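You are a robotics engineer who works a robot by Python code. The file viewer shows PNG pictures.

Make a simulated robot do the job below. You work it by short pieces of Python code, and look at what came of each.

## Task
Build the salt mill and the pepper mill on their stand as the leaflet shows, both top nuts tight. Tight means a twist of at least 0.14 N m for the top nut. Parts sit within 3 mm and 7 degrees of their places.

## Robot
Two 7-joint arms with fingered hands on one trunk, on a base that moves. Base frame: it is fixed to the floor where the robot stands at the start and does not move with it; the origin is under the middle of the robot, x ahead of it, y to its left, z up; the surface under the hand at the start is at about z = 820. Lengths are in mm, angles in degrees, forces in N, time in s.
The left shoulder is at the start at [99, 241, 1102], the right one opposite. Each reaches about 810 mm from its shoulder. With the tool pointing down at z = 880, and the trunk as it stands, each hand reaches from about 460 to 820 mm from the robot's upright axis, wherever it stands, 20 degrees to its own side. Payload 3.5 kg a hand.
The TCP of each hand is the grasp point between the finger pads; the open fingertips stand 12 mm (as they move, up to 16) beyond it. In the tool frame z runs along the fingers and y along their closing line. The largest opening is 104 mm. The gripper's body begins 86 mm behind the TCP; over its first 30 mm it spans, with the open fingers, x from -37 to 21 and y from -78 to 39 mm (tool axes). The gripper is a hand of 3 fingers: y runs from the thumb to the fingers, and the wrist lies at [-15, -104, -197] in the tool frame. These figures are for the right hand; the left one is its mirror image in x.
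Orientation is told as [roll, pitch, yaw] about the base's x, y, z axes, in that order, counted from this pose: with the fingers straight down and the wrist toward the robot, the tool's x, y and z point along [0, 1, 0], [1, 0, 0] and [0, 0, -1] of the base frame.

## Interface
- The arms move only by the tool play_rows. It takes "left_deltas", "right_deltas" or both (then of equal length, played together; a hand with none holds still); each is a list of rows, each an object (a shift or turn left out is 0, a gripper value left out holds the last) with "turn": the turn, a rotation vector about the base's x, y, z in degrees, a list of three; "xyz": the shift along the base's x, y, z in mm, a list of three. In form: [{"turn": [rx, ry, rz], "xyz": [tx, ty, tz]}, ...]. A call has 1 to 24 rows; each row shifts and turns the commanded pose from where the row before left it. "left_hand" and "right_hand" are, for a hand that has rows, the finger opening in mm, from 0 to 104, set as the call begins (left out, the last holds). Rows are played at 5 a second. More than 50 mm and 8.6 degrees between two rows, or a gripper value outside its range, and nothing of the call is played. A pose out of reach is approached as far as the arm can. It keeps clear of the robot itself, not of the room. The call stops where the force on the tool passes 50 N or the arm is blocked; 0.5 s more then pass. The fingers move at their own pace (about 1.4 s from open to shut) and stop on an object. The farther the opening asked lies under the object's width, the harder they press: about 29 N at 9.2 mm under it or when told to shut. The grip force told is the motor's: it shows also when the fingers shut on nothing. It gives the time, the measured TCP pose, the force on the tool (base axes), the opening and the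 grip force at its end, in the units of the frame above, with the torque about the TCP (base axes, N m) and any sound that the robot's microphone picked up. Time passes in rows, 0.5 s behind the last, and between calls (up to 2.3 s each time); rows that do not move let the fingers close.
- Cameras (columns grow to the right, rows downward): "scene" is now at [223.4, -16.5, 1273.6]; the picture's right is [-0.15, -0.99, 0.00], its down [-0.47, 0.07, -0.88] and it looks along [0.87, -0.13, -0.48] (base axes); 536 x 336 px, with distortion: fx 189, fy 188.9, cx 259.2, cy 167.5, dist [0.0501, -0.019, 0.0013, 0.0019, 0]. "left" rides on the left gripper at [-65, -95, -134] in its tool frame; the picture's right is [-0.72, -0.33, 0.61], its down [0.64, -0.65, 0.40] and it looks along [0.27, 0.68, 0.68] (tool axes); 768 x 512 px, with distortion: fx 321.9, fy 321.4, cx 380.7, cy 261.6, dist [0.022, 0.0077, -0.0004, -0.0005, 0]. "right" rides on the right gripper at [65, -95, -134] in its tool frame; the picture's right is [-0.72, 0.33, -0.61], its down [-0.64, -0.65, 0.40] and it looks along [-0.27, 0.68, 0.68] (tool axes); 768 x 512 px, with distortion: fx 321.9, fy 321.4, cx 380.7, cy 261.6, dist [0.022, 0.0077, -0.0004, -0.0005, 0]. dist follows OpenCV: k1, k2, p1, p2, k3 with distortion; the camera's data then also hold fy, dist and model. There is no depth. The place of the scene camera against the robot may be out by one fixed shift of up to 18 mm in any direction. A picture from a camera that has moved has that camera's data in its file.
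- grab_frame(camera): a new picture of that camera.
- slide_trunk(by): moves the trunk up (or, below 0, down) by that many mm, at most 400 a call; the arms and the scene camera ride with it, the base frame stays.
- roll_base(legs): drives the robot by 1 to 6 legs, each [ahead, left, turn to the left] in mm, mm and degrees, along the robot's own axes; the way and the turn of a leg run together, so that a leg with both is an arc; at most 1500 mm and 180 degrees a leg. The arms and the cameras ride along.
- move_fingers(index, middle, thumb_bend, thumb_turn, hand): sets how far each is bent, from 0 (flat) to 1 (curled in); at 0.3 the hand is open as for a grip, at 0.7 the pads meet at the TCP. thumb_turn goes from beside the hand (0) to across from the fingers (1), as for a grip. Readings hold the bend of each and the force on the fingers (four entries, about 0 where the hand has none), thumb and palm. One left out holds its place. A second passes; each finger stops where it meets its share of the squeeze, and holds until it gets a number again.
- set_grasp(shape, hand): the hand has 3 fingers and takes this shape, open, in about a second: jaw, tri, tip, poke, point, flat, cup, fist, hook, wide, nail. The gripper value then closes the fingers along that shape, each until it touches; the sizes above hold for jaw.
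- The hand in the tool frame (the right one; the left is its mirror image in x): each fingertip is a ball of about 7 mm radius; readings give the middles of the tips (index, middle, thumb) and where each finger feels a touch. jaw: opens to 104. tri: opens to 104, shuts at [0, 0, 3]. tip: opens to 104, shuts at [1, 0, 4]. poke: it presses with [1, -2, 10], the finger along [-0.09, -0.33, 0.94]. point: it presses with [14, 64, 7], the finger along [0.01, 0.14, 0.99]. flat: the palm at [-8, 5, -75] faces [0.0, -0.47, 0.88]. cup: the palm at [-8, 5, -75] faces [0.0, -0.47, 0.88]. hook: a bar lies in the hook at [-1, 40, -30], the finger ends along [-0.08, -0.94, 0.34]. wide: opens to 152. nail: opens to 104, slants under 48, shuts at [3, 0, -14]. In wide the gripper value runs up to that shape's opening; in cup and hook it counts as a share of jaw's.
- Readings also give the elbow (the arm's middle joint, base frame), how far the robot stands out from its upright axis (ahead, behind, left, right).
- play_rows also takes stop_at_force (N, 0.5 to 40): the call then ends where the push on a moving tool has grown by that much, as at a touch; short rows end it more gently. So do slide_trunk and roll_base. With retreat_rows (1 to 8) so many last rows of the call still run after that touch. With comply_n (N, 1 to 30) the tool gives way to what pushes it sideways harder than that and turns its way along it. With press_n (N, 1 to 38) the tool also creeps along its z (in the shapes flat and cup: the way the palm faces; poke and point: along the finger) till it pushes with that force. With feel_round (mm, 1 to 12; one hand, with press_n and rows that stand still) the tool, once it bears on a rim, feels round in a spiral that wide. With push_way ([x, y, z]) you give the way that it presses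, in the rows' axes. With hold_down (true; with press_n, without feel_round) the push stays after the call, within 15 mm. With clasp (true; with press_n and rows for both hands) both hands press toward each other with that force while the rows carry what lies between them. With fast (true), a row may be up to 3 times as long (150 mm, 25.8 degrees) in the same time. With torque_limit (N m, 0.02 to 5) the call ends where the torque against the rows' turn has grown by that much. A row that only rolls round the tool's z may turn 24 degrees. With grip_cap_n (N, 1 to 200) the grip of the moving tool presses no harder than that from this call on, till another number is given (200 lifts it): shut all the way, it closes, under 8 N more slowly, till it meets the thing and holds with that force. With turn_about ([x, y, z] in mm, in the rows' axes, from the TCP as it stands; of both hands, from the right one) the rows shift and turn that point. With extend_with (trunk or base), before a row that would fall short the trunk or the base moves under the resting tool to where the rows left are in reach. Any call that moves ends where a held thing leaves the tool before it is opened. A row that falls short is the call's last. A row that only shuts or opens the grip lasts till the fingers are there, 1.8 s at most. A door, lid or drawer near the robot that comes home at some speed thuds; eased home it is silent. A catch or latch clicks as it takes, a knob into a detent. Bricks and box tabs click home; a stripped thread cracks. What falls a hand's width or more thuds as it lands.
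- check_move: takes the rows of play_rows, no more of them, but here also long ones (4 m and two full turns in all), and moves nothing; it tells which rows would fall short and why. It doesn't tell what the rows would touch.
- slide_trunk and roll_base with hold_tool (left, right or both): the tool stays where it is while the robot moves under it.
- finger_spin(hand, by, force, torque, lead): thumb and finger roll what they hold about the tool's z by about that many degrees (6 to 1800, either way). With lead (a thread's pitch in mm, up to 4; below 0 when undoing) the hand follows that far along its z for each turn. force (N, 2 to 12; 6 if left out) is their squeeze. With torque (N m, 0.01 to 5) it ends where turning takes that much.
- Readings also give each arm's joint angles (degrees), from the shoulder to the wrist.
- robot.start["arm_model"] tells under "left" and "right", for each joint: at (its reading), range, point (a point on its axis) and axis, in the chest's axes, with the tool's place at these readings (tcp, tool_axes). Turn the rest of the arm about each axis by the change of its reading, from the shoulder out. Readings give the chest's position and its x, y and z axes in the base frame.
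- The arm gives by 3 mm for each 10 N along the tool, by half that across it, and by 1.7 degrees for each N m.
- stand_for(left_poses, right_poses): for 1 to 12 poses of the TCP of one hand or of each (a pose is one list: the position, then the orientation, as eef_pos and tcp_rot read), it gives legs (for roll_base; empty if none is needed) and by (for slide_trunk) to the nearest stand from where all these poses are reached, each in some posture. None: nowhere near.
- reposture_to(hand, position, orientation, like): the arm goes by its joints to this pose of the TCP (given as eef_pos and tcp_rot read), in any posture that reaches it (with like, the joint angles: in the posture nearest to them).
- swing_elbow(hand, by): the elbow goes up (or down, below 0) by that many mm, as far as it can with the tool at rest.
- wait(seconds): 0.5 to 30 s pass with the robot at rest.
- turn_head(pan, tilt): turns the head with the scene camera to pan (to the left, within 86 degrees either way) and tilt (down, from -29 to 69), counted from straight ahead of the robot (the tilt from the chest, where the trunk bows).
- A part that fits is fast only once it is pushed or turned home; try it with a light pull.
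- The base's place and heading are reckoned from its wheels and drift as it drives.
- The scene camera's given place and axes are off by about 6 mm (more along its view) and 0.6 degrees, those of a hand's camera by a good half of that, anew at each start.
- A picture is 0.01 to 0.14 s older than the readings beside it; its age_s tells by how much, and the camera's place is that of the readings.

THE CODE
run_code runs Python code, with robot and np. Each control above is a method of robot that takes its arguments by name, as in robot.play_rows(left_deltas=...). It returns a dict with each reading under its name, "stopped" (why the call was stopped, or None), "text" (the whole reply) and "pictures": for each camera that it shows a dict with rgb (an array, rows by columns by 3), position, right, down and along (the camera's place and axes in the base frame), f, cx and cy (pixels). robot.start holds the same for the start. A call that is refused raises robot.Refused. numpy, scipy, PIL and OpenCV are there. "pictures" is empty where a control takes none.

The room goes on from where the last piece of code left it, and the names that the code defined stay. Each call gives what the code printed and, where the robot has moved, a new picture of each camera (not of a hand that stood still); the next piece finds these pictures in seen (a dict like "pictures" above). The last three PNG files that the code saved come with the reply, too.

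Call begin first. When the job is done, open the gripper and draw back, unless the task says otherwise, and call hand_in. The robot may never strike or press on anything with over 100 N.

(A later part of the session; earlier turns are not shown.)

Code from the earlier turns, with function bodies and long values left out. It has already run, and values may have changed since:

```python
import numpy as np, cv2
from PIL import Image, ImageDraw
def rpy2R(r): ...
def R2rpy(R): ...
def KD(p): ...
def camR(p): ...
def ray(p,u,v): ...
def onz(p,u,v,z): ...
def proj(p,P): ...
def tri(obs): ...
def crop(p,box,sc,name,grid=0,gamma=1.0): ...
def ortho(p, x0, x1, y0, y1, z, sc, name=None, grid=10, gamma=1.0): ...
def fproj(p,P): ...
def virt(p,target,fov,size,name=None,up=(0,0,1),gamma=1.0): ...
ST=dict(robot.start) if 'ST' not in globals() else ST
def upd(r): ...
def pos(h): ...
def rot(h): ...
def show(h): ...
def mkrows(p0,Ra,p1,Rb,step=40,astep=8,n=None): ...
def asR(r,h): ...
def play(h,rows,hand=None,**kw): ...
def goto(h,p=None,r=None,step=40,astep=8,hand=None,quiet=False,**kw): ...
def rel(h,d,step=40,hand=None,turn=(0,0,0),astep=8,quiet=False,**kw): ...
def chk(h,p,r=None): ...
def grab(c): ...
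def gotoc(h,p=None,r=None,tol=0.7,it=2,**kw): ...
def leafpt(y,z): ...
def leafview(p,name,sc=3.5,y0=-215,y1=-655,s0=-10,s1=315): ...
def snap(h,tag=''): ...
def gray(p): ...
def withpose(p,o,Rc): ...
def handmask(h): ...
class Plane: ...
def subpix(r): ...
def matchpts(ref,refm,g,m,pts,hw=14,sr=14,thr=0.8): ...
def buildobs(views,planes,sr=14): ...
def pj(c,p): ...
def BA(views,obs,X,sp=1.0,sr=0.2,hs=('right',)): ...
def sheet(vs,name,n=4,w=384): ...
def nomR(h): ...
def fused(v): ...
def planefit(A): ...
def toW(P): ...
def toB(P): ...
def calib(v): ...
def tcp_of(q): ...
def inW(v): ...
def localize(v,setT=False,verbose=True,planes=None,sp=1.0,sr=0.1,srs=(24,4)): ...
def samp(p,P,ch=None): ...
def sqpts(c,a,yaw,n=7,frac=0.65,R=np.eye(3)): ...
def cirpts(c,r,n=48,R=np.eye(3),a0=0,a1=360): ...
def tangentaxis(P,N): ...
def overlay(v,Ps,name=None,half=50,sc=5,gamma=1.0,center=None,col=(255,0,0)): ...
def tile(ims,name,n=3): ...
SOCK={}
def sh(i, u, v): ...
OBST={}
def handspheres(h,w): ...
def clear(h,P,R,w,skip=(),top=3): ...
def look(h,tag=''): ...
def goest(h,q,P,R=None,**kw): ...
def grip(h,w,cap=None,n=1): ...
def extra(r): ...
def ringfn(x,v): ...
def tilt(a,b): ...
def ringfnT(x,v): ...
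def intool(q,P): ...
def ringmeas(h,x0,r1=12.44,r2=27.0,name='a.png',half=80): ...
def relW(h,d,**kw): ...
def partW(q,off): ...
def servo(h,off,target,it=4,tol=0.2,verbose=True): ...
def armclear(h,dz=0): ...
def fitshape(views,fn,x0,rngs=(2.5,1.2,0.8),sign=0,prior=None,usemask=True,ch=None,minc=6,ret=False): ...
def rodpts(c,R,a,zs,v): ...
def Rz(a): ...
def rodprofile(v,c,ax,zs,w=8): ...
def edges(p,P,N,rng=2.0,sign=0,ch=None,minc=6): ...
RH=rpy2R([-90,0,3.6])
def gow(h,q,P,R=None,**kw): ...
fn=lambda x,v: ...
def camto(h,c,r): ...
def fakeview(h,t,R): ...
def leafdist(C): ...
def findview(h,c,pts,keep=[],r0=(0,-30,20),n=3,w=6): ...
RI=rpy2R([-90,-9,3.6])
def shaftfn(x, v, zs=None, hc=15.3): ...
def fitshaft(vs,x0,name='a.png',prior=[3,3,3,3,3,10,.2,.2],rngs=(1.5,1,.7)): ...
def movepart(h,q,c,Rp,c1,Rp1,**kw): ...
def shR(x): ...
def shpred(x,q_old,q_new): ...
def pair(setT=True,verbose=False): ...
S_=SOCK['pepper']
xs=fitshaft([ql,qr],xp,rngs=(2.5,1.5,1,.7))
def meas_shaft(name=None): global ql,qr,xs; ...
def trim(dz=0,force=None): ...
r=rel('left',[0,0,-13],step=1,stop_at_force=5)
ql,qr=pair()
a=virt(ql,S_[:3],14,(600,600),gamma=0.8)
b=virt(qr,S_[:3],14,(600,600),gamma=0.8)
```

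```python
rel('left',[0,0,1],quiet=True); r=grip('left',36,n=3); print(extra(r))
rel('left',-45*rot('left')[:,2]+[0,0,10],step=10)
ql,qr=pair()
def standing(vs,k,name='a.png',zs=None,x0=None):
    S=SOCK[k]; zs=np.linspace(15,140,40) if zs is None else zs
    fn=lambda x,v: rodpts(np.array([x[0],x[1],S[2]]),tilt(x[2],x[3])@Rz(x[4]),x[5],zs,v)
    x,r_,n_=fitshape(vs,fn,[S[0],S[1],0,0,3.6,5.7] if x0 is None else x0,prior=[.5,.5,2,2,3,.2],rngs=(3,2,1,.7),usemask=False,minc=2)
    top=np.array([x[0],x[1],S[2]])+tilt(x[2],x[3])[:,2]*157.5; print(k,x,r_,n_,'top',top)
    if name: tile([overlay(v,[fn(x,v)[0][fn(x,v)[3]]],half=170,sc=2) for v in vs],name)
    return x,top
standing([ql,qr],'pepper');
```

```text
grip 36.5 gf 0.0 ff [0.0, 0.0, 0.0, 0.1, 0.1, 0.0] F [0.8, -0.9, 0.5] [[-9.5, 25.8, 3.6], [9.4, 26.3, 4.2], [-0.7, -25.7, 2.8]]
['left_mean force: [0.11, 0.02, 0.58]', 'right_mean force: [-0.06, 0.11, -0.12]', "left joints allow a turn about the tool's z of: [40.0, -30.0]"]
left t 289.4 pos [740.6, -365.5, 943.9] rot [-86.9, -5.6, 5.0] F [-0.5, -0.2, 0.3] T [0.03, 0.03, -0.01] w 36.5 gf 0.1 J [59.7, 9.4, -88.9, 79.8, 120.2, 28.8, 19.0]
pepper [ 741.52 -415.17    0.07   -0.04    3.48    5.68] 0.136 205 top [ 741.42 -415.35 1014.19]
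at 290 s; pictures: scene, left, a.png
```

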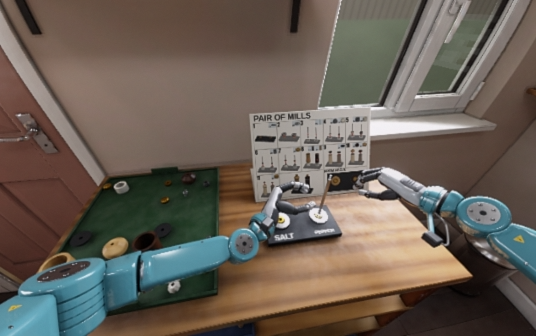

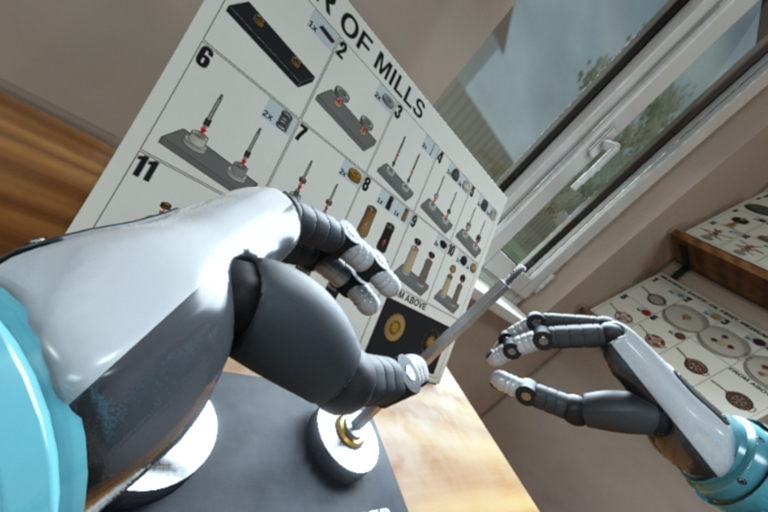

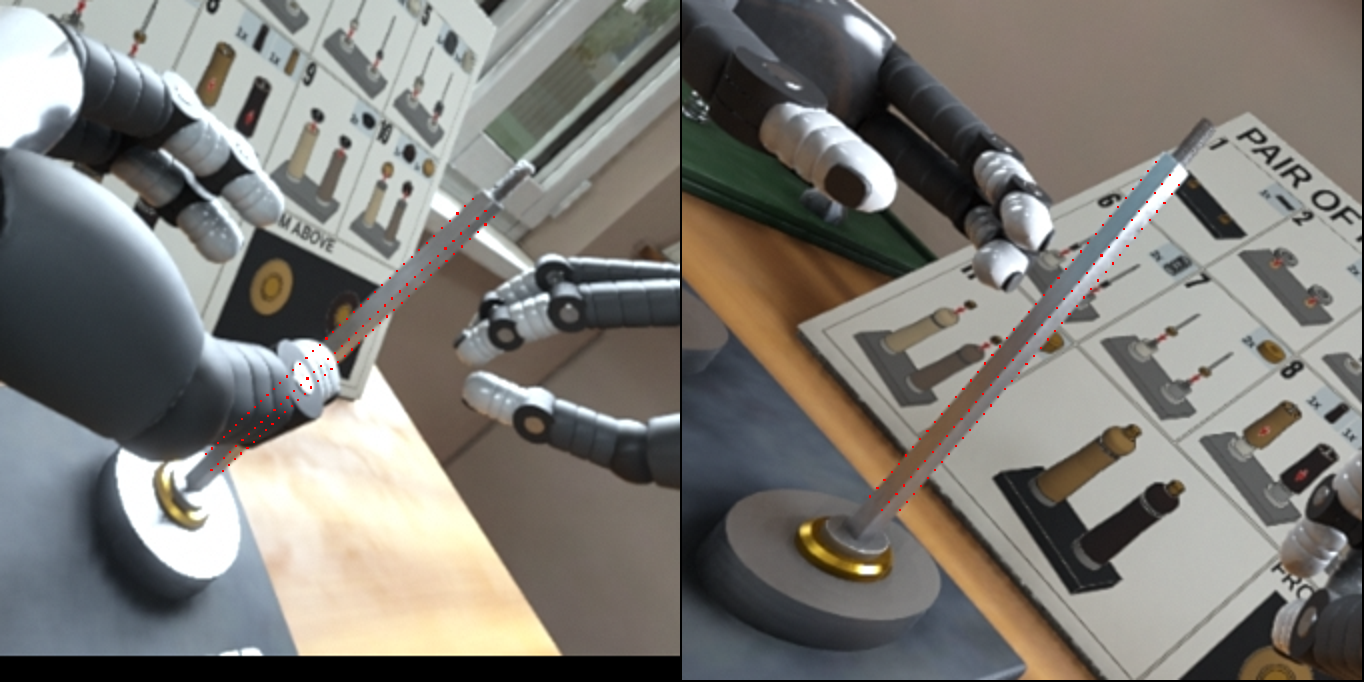

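```python
OBST['shP']=(741.5,-415.2,5,1016)
goto('left',toB([738,-350,1120]),RI,step=30,quiet=True); print(armclear('left'))
goto('left',toB([700,-100,1130]),RH,quiet=True); print(armclear('left'))
goto('left',toB([640,150,1130]),RH,quiet=True); print(armclear('left'))
goto('left',toB([600,340,1120]),RH); print(armclear('left'))
Pw=np.array([589.2,244.6,920])-3.3*RH[:,2]
print(chk('left',toB(Pw-80*RH[:,2]),RH)[:300]); print(clear('left',Pw,RH,34,skip=('shaftB',)))
```

```text
([(111, 'bodyD'), (113, 'shaftB')], array([ 571.33,  113.32, 1105.12]))
([(98, 'shaftB'), (132, 'bodyD')], array([ 426.64,  320.66, 1139.22]))
([(107, 'shaftB'), (178, 'bodyL')], array([ 250.85,  323.08, 1047.02]))
left t 297.1 pos [601.1, 339.8, 1118.2] rot [-90.2, 0.0, 3.8] F [0.6, -0.4, 0.4] T [0.01, 0.01, -0.01] w 36.4 gf 0.0 J [-1.2, 62.4, 40.8, 65.2, 142.0, -90.3, 12.5]
([(232, 'shaftB'), (283, 'bodyL')], array([ 290.88,  334.46, 1063.12]))
every row is in reach
left fingertips at the last pose, as now bent (base frame): [[611.0, 327.0, 928.0], [610.0, 327.0, 910.0], [559.0, 325.0, 920.0]]
[(20.7, 'bodyL', 0), (101.5, 'headL', 0), (109.7, 'discB', 3)]
at 297 s; pictures: scene, left
```

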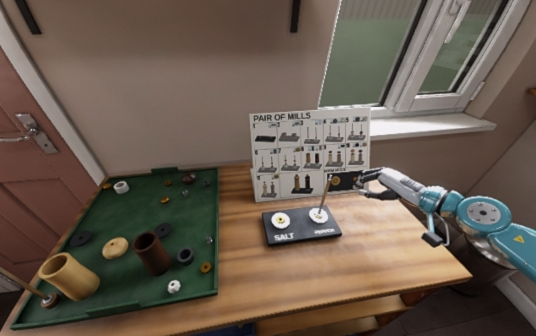

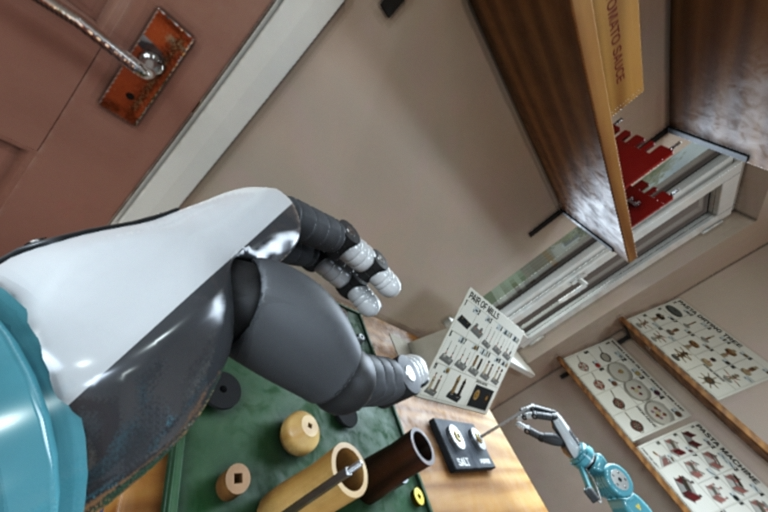

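```python
V=[]
for d in ([-30,90,40],[50,80,10],[0,50,0]):
    goto('left',toB(Pw+d),RH,step=30,quiet=True); V.append(inW(snap('left')))
fn=lambda x,v: rodpts(np.array([x[0],x[1],950]),Rz(3.6),5.68,np.linspace(-10,36,24),v)
x,r_,n_=fitshape(V,fn,[589.2,244.6],prior=[1.5,1.5],rngs=(4,2,1,.6),usemask=True); print(x,r_,n_)
tile([overlay(v,[fn(x,v)[0][fn(x,v)[3]]],half=60,sc=4) for v in V],'a.png')
Pw=np.array([x[0],x[1],920])-3.3*RH[:,2]
gow('left',V[-1],Pw-20*RH[:,2],RH,step=15); q=inW(snap('left')); print(tcp_of(q)[0]-Pw)
gow('left',q,Pw,RH,step=5,stop_at_force=2); q=inW(snap('left')); print(tcp_of(q)[0]-Pw,R2rpy(tcp_of(q)[1]))
x2,r_,n_=fitshape([q],fn,x,prior=[.7,.7],rngs=(2,1,.6),usemask=False); print(x2,r_,n_,intool(q,[*x2,920]))
```

```text
[589.02 243.72] 0.202 115
[-0.55 20.83  1.68]
[-0.49  0.62 -1.59] [-90.31  -0.28   3.71]
[589.29 242.87] 0.243 68 [-1.56  0.66  4.82]
at 306 s; pictures: scene, left, a.png
```

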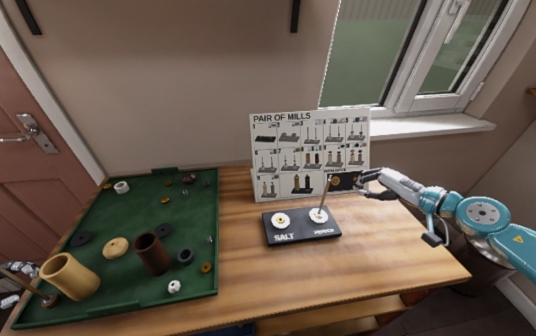

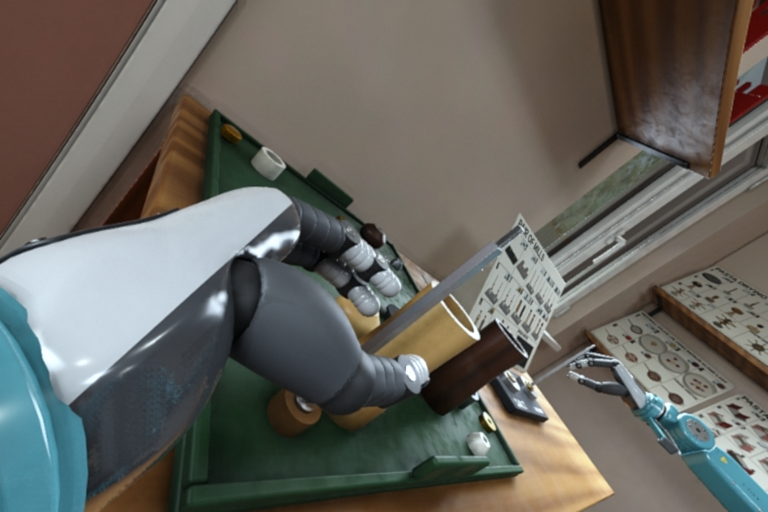

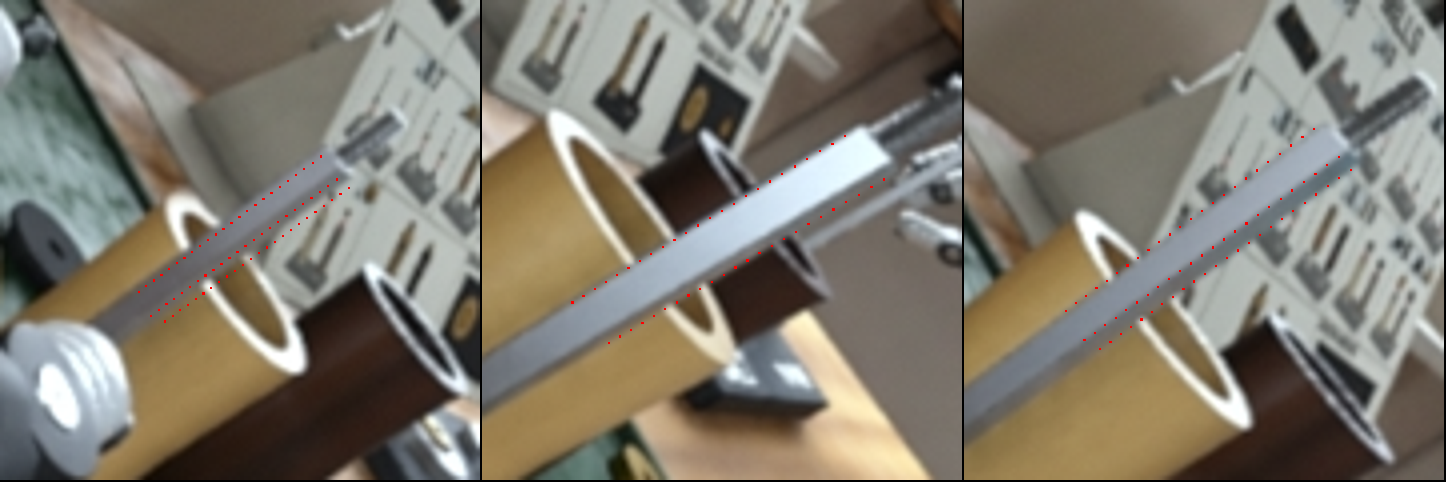

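```python
rel('left',[0.3,-0.9,0],quiet=True); q=inW(snap('left')); print(intool(q,[*x,920]))
r=grip('left',0,cap=18,n=3); print(extra(r))
r=rel('left',[0,0,36],step=3,stop_at_force=5); print(extra(r))
rel('left',[0,25,10],step=10); q=inW(snap('left')); print(ST['left_touch'])
```

```text
[-1.78 -0.44  2.54]
grip 2.0 gf 18.5 ff [6.1, 9.6, 0.0, 0.1, 15.2, 0.0] F [0.5, 0.2, 0.6] [[-7.6, 4.9, 3.5], [8.5, 4.5, 3.6], [-0.1, -11.0, 2.2]]
['left_mean force: [0.14, -0.02, -0.03]', 'left_touch: [[-7.9, 0.4, 2.7], [6.9, 0.0, 4.0], [-0.4, -5.3, 3.8]]', 'right_mean force: [0.06, 0.01, -0.02]', "left joints allow a turn about the tool's z of: [50.0, -120.0]"]
left t 311.6 pos [589.6, 247.4, 954.8] rot [-90.3, -0.4, 3.9] F [-1.2, -0.6, -0.4] T [0.01, 0.02, 0.01] w 1.6 gf 18.0 J [-8.3, 42.0, 32.8, 76.3, 134.9, -82.1, -3.7]
['left_touch: [[-8.9, 0.6, 2.7], [8.9, 0.6, 4.1], [-0.2, -6.1, 3.3]]', "left joints allow a turn about the tool's z of: [60.0, -120.0]"]
left t 312.7 pos [590.3, 271.8, 965.8] rot [-90.4, -0.3, 3.9] F [0.0, -0.1, -0.3] T [0.02, -0.02, -0.02] w 1.5 gf 18.0 J [-6.1, 44.9, 33.3, 71.0, 135.8, -85.5, -3.6]
[[-9.3, 0.7, 3.6], [7.7, -0.7, 4.4], [-0.1, -5.8, 2.8]]
at 313 s; pictures: scene, left
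```

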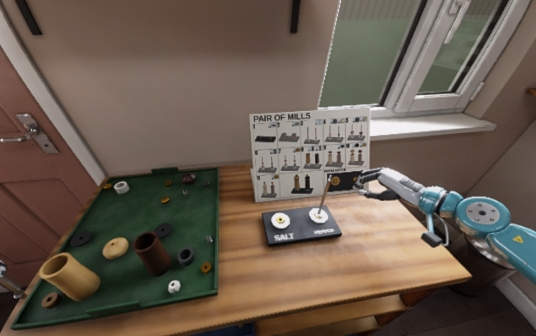

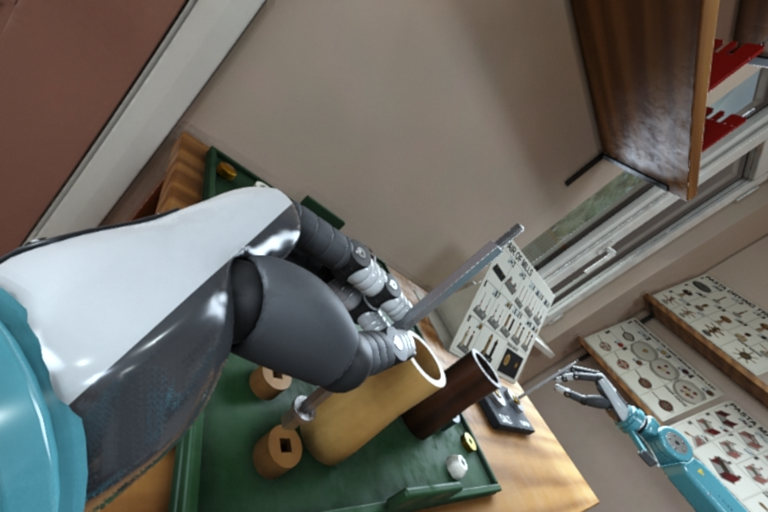

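```python
del OBST['shaftB']; OBST['holdA']=(644.7,246.6,14,847); OBST['holdB']=(589,244.6,14,847)
rel('left',[0,10,120],step=25,quiet=True)
goto('right',toB([660,-560,1020]),[0,-35,30],quiet=True)
goto('left',toB([660,100,1085]),RH,quiet=True); print(armclear('left'))
upd(robot.roll_base(legs=[[0,-90,0]])); print(ST['robot x, y, heading']); print(armclear('left'),pos('left'))
qr=localize(snap('right'),setT=True,sp=4,sr=1)
for c in ([570,-430,985],[560,-400,985]):
  for o_ in findview('right',c,[[734,-295,857],[734,-295,940],[734,-295,1030]],keep=[(741,-415,40,1020),(734,-295,70,1040)],r0=(0,-35,20)): print(c,o_,chk('right',toB(o_[4]),o_[3])[:80])
```

```text
([(109, 'bodyL'), (179, 'holdB')], array([ 277.58,  300.4 , 1004.82]))
[215.5, -276.9, -0.4]
([(89, 'bodyL'), (158, 'bodyD')], array([ 276.6 ,  206.1 , 1005.02])) [ 667.8    0.6 1089.6]
loc right n 213 med 0.08 d [ 0.37  0.63 -0.74  0.01 -0.03 -0.05]
at 319 s; pictures: scene, right, left
```

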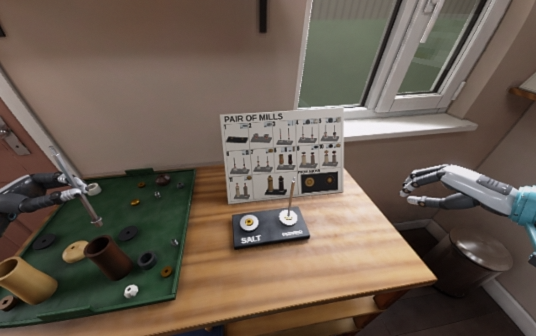

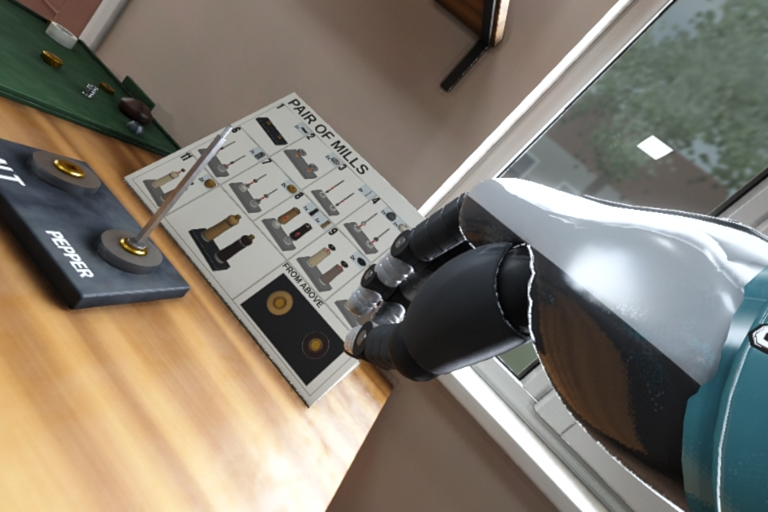

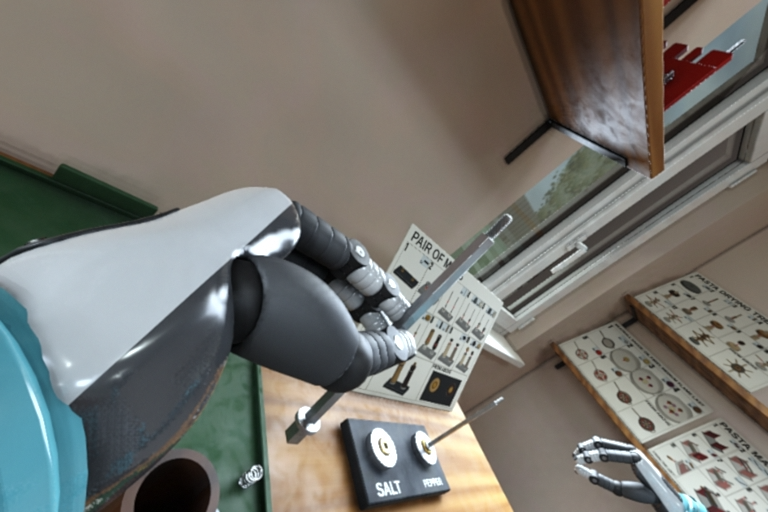

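```python
for c in ([520,-430,985],[540,-470,985],[580,-500,985]):
  for o_ in findview('right',c,[[734,-295,857],[734,-295,940],[734,-295,1030]],keep=[(741,-415,35,1020),(734,-295,70,1040)],r0=(0,-35,20),n=2): print(c,o_,chk('right',toB(o_[4]),o_[3])[:80])
```

```text
[520, -430, 985] (np.float64(76.87734082397003), np.float32(68.76007), np.float64(0.45), [0, -40, 20], array([ 688.97, -435.65,  943.4 ])) every row is in reach
right fingertips at the last pose, as now bent (base frame
[520, -430, 985] (np.float64(76.624531835206), np.float32(84.03999), np.float64(0.51), [0, -50, 20], array([ 693.52, -433.99,  971.27])) every row is in reach
right fingertips at the last pose, as now bent (base frame
[540, -470, 985] (np.float64(71.42420720768774), np.float32(69.71507), np.float64(0.51), [30, -40, 0], array([ 705.7 , -458.3 ,  932.85])) every row is in reach
right fingertips at the last pose, as now bent (base frame
[540, -470, 985] (np.float64(70.42152438599973), np.float32(74.49008), np.float64(0.69), [45, -30, -10], array([ 696.38, -447.61,  911.82])) every row is in reach
right fingertips at the last pose, as now bent (base frame
[580, -500, 985] (np.float64(37.6937447613831), np.float32(22.92), np.float64(0.47), [15, -40, 20], array([ 743.62, -468.76,  934.35])) every row is in reach
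right fingertips at the last pose, as now bent (base frame
[580, -500, 985] (np.float64(24.71656164844839), np.float32(14.325), np.float64(0.6), [45, -40, -10], array([ 746.65, -479.42,  938.99])) every row is in reach
right fingertips at the last pose, as now bent (base frame
at 319 s; pictures: scene
```

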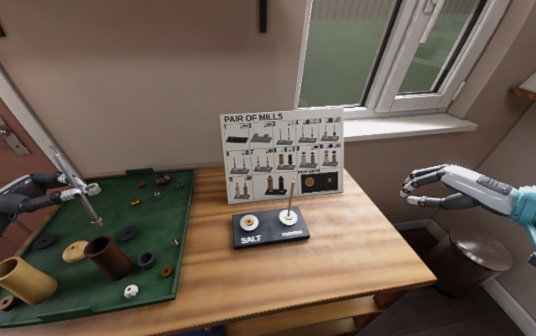

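```python
goto('right',toB([640,-480,980]),[0,-40,20],quiet=True)
goto('right',toB([683,-440,945]),[0,-40,20],step=20); print(clear('right',toW(pos('right')),rot('right'),6))
RI=rpy2R([-88,-5,3.6])
goto('left',toB([734,-292,1085]),RI,step=35); print(armclear('left',-150))
upd(robot.swing_elbow(hand='left',by=80)); show('left'); print(armclear('left',-150))
goto('left',toB([734,-292,1010]),RI,step=20); print(armclear('left',-80))
```

```text
right t 322.1 pos [686.2, -439.9, 946.7] rot [0.0, -39.9, 19.8] F [0.7, 0.5, -0.3] T [-0.01, 0.0, 0.02] w 3.2 gf 0.0 J [-1.5, 0.6, 0.3, 137.7, -155.1, 54.6, 160.8]
[(39.9, 'shP', 6), (83.1, 'ringP', 12), (138.8, 'ringS', 6)]
left t 324.3 pos [735.3, -294.5, 1084.6] rot [-87.9, -5.4, 3.5] F [-0.4, 0.1, -0.5] T [0.02, 0.01, 0.02] w 0.9 gf 17.7 J [34.7, 23.3, -32.8, 115.2, 44.7, -29.6, 79.6]
([(8, 'coneW'), (23, 'washA')], array([433.58,  65.43, 849.78]))
left t 325.6 pos [735.1, -294.3, 1084.6] rot [-88.0, -5.3, 3.6] F [0.3, -1.0, -0.2] T [0.0, -0.01, 0.01] w 0.3 gf 18.3 J [52.8, 38.9, -58.3, 115.3, 7.6, -17.9, 133.8]
([(16, 'bodyD'), (25, 'coneW')], array([475.93, 131.37, 926.58]))
left t 326.7 pos [736.3, -291.2, 1010.8] rot [-87.8, -5.0, 3.5] F [0.4, -1.0, -1.7] T [0.0, -0.02, 0.07] w 0.7 gf 17.7 J [41.7, 35.8, -55.2, 107.4, 2.5, -8.0, 129.4]
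([(24, 'coneW'), (26, 'bodyD')], array([444.08, 117.49, 928.08]))
at 327 s; pictures: scene, right, left
```

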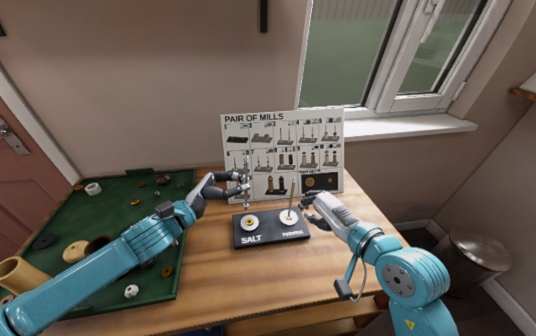

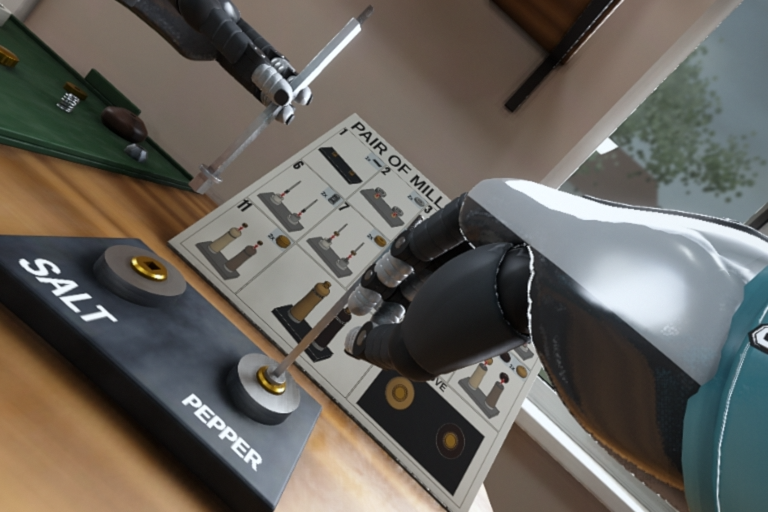

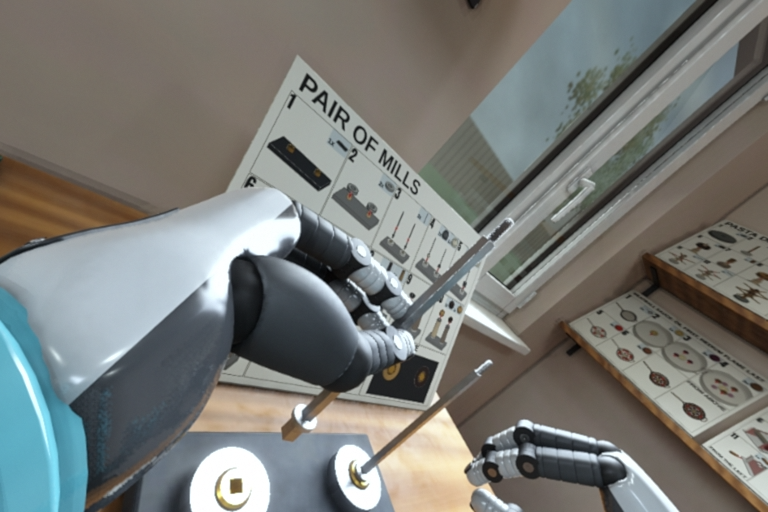

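```python
upd(robot.swing_elbow(hand='left',by=100)); show('left'); print(armclear('left',-80))
goto('left',toB([734,-292,970]),RI,step=15); print(armclear('left',-40))
ql,qr=pair(verbose=True)
p0,Rt=tcp_of(ql); print(p0)
f=p0+[0,-3.8,-80]
va=virt(ql,f,14,(600,700),gamma=0.8); vb=virt(qr,f,12,(600,700),gamma=0.8); tile([va['rgb'],vb['rgb']],'b.png'); Image.fromarray(qr['rgb']).save('a.png')
```

```text
left t 327.8 pos [736.5, -291.0, 1010.7] rot [-87.8, -4.8, 3.5] F [1.3, 0.1, 0.0] T [0.02, -0.03, -0.04] w 0.7 gf 18.5 J [46.7, 38.2, -62.0, 107.5, -26.3, -9.3, 162.0]
([(19, 'bodyD'), (27, 'washA')], array([459.92, 128.73, 949.18]))
left t 328.8 pos [734.6, -291.7, 969.9] rot [-88.1, -5.2, 3.8] F [0.4, 0.5, -0.4] T [-0.05, 0.0, -0.02] w 0.8 gf 18.4 J [37.0, 33.5, -54.6, 102.1, -31.2, -2.7, 158.2]
([(24, 'washA'), (27, 'coneW')], array([431.64, 106.84, 935.88]))
loc left n 135 med 0.08 d [-1.26  1.55  0.88  0.    0.03  0.03]
loc right n 142 med 0.08 d [ 0.8  -0.14 -0.6  -0.04 -0.08 -0.01]
[ 731.83 -290.04  970.38]
at 329 s; pictures: scene, left, b.png, a.png
```

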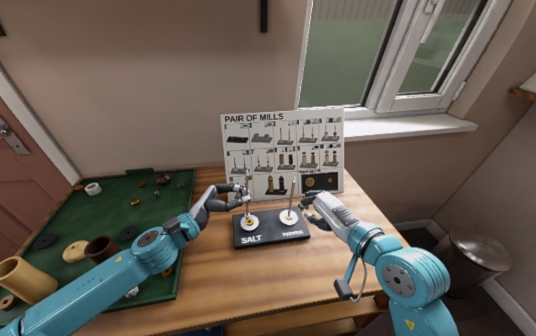

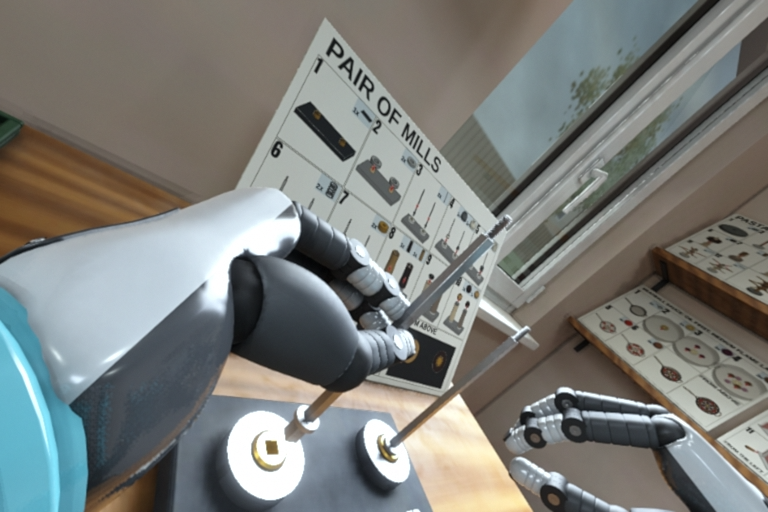

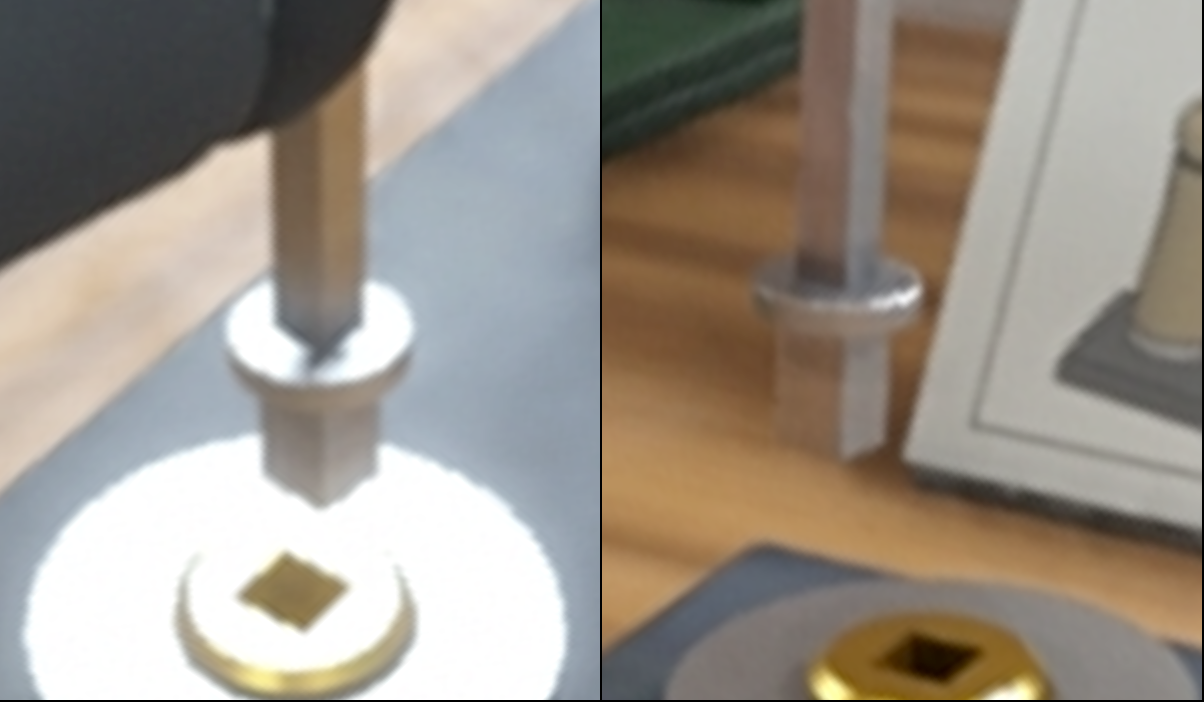

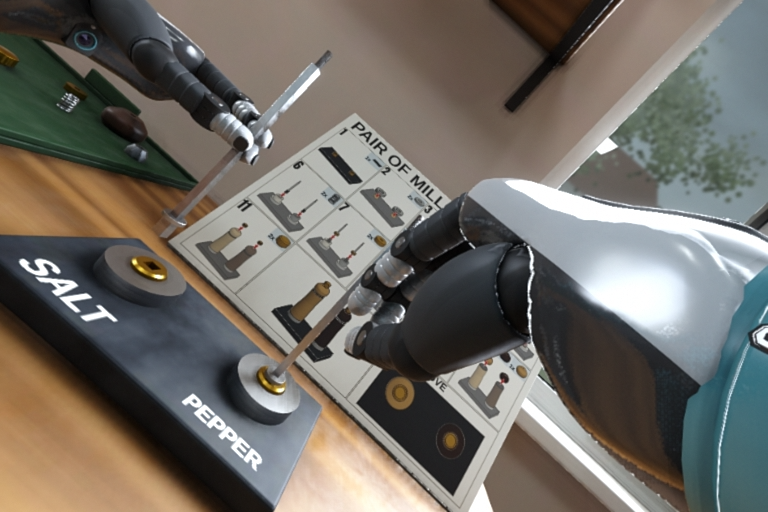

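```python
S_=SOCK['salt']
F,r1=tri([(va,321,478),(vb,230,440)]); Tp,r2=tri([(ql,509,219),(qr,329,52)]); print(F,r1,Tp,r2,np.linalg.norm(Tp-F))
ax=(Tp-F)/np.linalg.norm(Tp-F)
xs=fitshaft([ql,qr],list(F)+[np.degrees(-ax[1]),np.degrees(ax[0]),0,5.65,7.5],name=None)
movepart('left',ql,xs[:3],shR(xs),[*S_[:2],861],Rz(3.6)); show('left'); print(armclear('left',-18))
meas_shaft('a.png')
```

```text
[ 725.81 -289.46  881.77] [0.36, 0.36] [ 731.88 -295.05 1052.38] [0.09, 0.09] 170.8166076799317
shaft [ 725.81 -289.47  881.75    1.81    2.31   -1.06    5.74    7.45] 0.18 207
left t 330.4 pos [737.0, -292.0, 948.6] rot [-90.1, -7.3, 8.8] F [-0.5, -0.7, -0.5] T [0.03, 0.04, -0.01] w 1.5 gf 18.2 J [26.5, 25.1, -44.1, 98.6, -37.2, 0.5, 152.0]
([(18, 'washA'), (28, 'coneW')], array([394.8 ,  73.41, 912.81]))
shaft [ 732.87 -295.45  859.65   -0.17    0.6     5.65    5.62    7.36] 0.272 166
   off [-1.18  0.08  3.05] F [0.6, 0.2, -0.9]
at 331 s; pictures: scene, left, a.png
```

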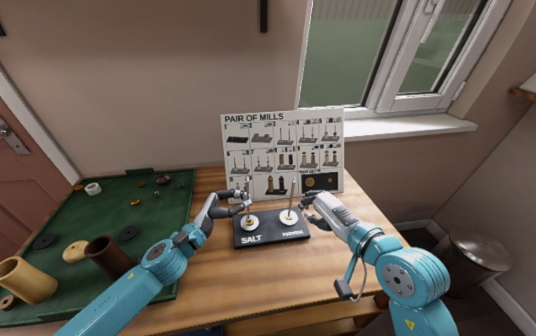

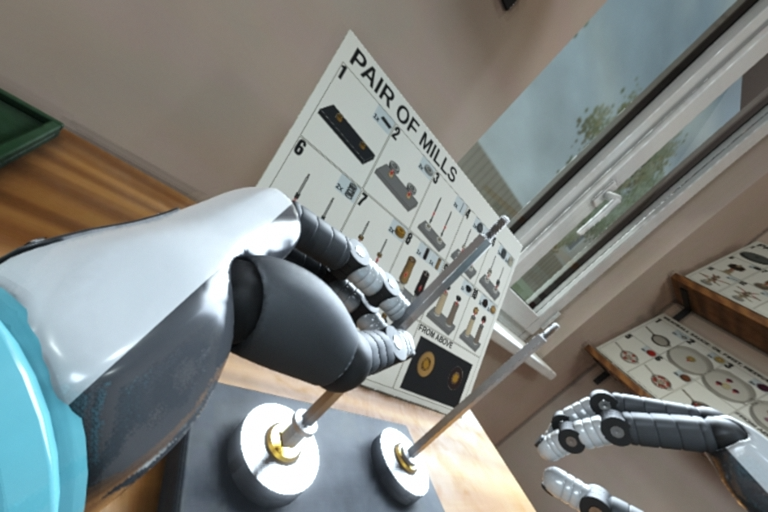

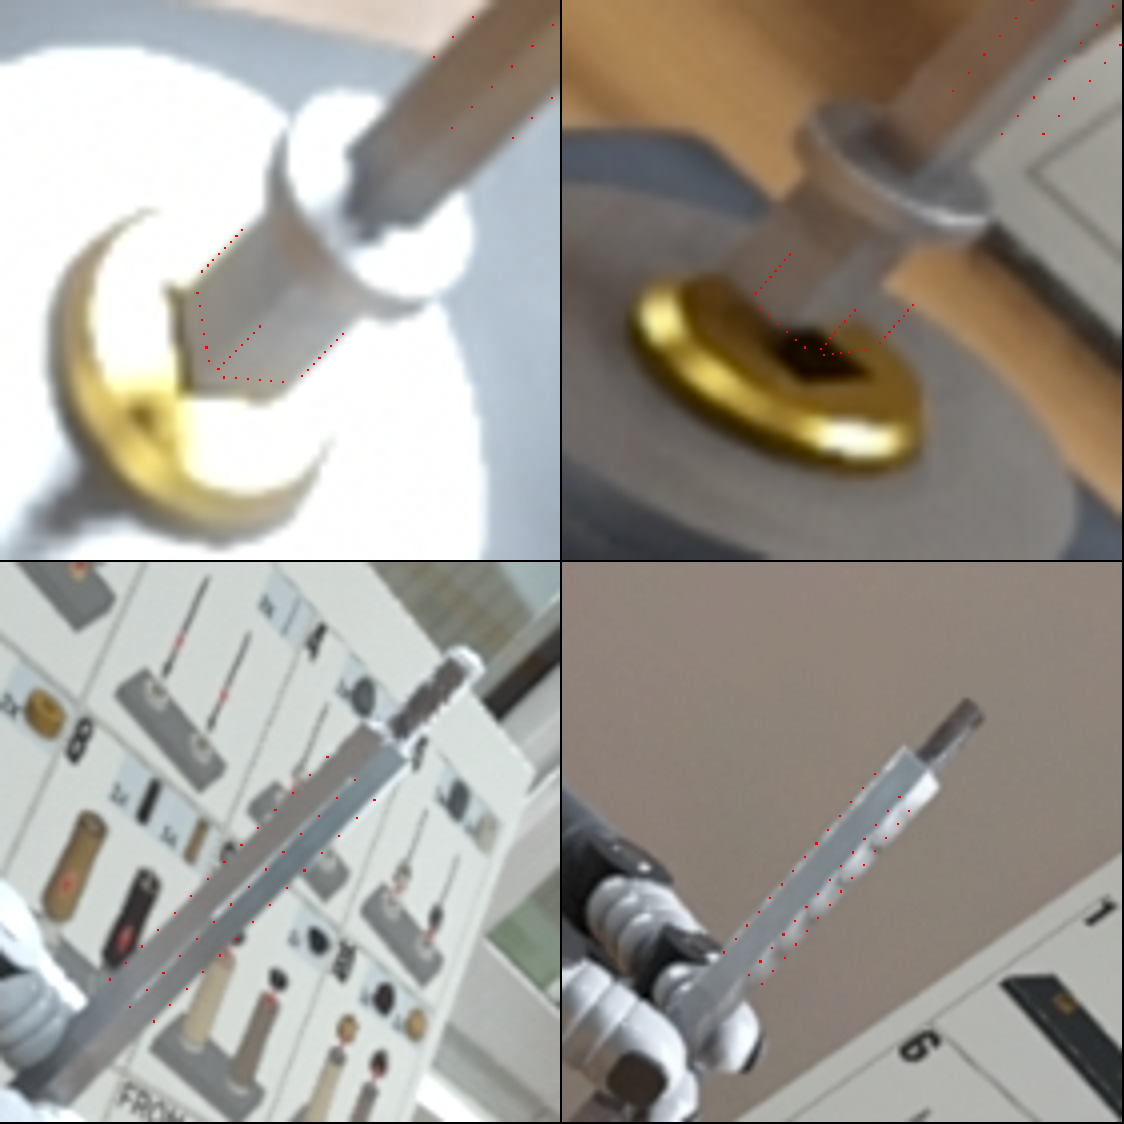

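```python
def shscore(vs,x):
    s=[]
    for v in vs:
        P,N,T_,ok=shaftfn(x,v); b=edges(v,P,N,rng=0.15)[2][ok]; s.append(np.mean(np.sqrt(b)))
    return np.mean(s)
def multifit(vs,xp,name=None,span=4.5):
    c=[]
    for dx in np.arange(-span,span+.1,1.5):
        for dy in np.arange(-span,span+.1,1.5):
            x=xp.copy(); x[:2]+=[dx,dy]; x[3]+=np.degrees(dy/88); x[4]-=np.degrees(dx/88)
            s=[]
            for v in vs:
                P,N,T_,ok=shaftfn(x,v); s.append(np.mean(np.sqrt(edges(v,P,N,rng=0.7)[2][ok])))
            c.append((np.mean(s),x))
    c.sort(key=lambda a:-a[0]); best=None
    for _,x0 in c[:4]:
        x,r_,n_=fitshape(vs,shaftfn,x0,prior=[2,2,1,2,2,3,.1,.1],rngs=(1.5,1,.7),usemask=False,minc=2); s=shscore(vs,x)
        if best is None or s>best[0]: best=(s,x)
    return fitshaft(vs,best[1],name=name,rngs=(.7,),prior=[2,2,1,2,2,3,.1,.1])
def meas_shaft(name=None,span=3):
    global ql,qr,xs
    qo=ql; ql,qr=pair(); xp=shpred(xs,qo,ql); xs=multifit([ql,qr],xp,name,span); print('   off',xs[:3]-S_[:3],'F',ST['left_force'])
xs=multifit([ql,qr],xs,'a.png'); print(xs[:3]-S_[:3],ST['left_touch'])
```

```text
shaft [ 730.56 -292.98  860.53    0.92    1.6     4.54    5.71    7.44] 0.216 202
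[-3.49  2.55  3.94] [[-8.7, 1.8, 2.9], [8.5, -0.9, 3.0], [1.0, -5.6, 3.1]]
at 331 s; pictures: a.png
```

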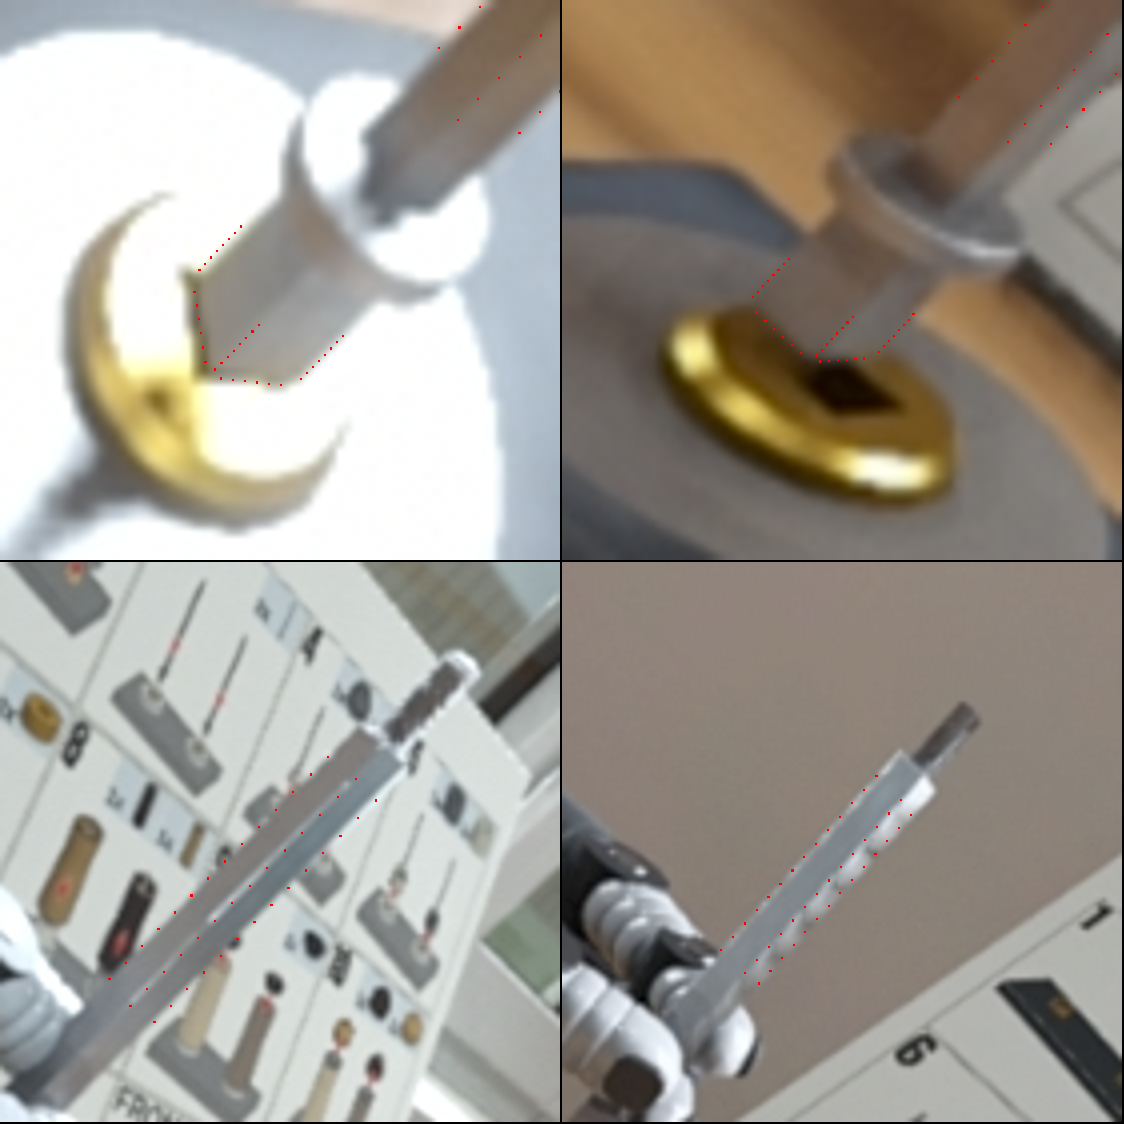

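```python
meas_shaft()
movepart('left',ql,xs[:3],shR(xs),[*S_[:2],860],Rz(3.6),step=2,astep=0.7); show('left'); print(armclear('left',-18))
meas_shaft('a.png')
```

```text
shaft [ 730.63 -292.88  860.43    0.92    1.56    5.06    5.72    7.49] 0.237 202
   off [-3.41  2.65  3.84] F [-0.7, 0.7, -0.4]
left t 332.5 pos [739.9, -294.6, 949.2] rot [-91.6, -8.7, 7.3] F [0.2, -0.6, -0.8] T [0.0, -0.05, 0.01] w 1.5 gf 18.1 J [25.9, 22.9, -41.4, 95.6, -37.5, 6.1, 150.6]
([(10, 'washA'), (23, 'coneW')], array([393.38,  62.  , 911.46]))
shaft [ 736.23 -295.97  860.77   -0.19   -0.49    2.59    5.65    7.18] 0.185 204
   off [ 2.18 -0.44  4.17] F [0.3, 0.6, -0.4]
at 333 s; pictures: scene, a.png
```

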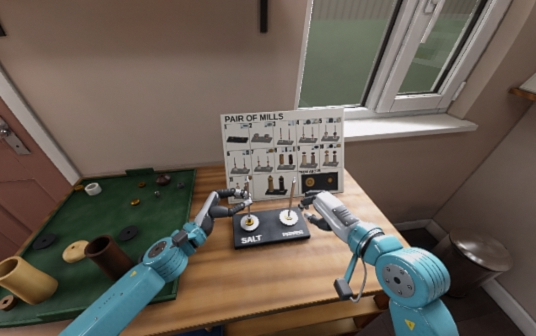

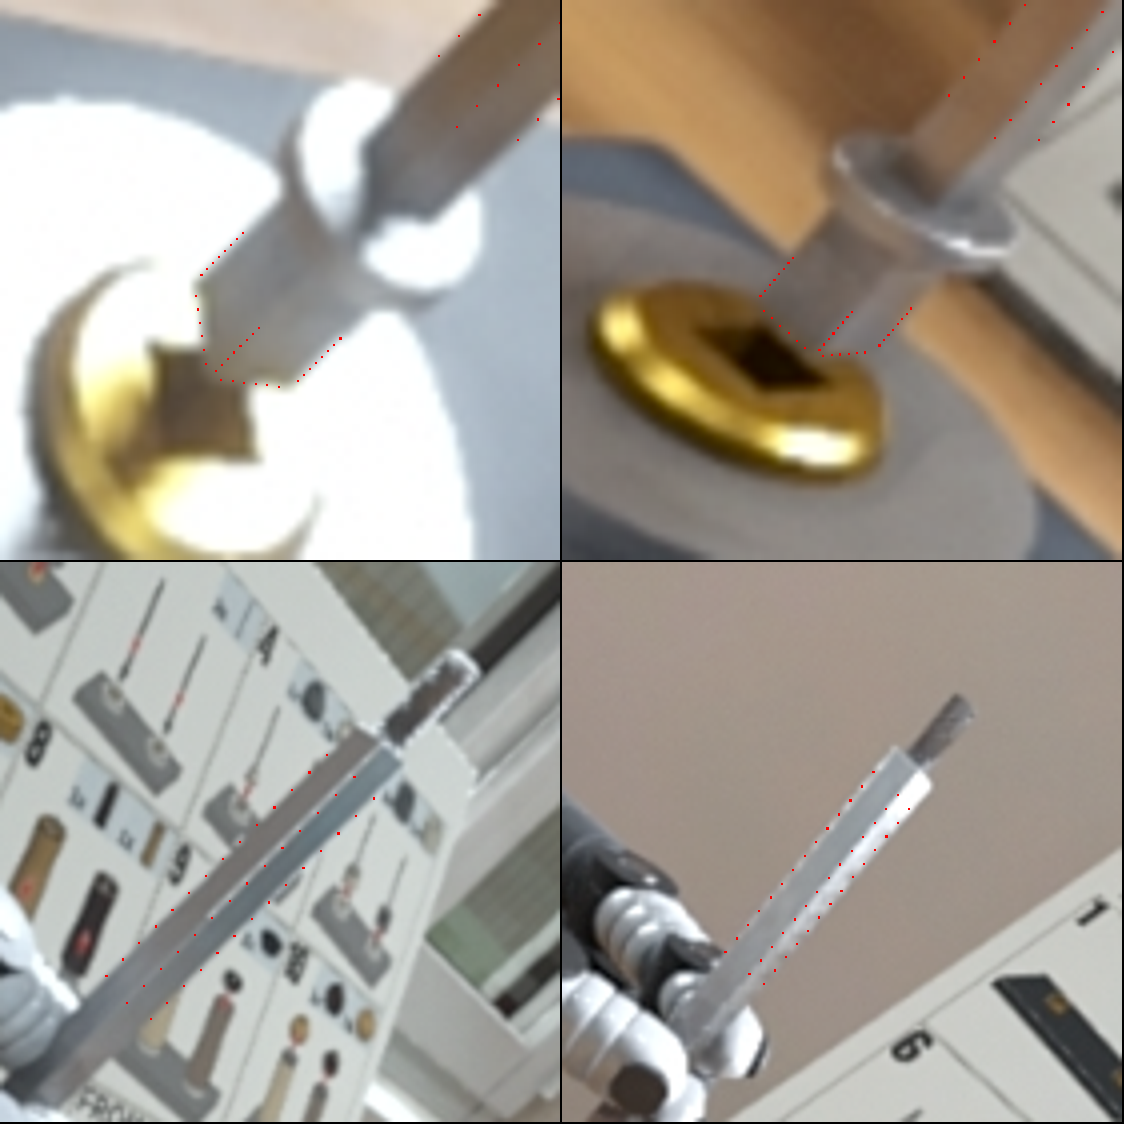

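```python
for i in range(5):
    e=xs[:3]-S_[:3]
    if np.hypot(*e[:2])<0.45 and e[2]<3.2: break
    trim(-min(2,max(0,e[2]-2))); meas_shaft()
if np.hypot(*(xs[:2]-S_[:2]))<0.6:
    r=rel('left',[0,0,-(xs[2]-S_[2])-4],step=1,stop_at_force=2.5); meas_shaft('a.png',span=1.5)
```

```text
shaft [ 734.11 -295.68  858.54   -0.16   -0.42    3.53    5.68    7.21] 0.174 209
   off [ 0.06 -0.15  1.94] F [-0.2, 0.1, -0.2]
STOPPED: stopped in row 5 (left hand): the force on the tool changed by as much as was asked; the commanded pose now lies on the row's line, as far along as the tool got
left t 335.5 pos [737.0, -294.7, 945.7] rot [-91.6, -8.6, 7.3] F [-0.6, 0.0, 0.1] T [0.03, -0.02, -0.01] w 0.2 gf 18.5 J [25.1, 22.4, -41.0, 95.4, -37.6, 6.5, 149.9]
shaft [ 733.59 -294.79  856.54    0.76   -0.39    9.2     5.23    7.35] 0.397 112
   off [-0.46  0.75 -0.05] F [0.1, 0.0, -0.5]
at 336 s; pictures: scene, left, a.png
```

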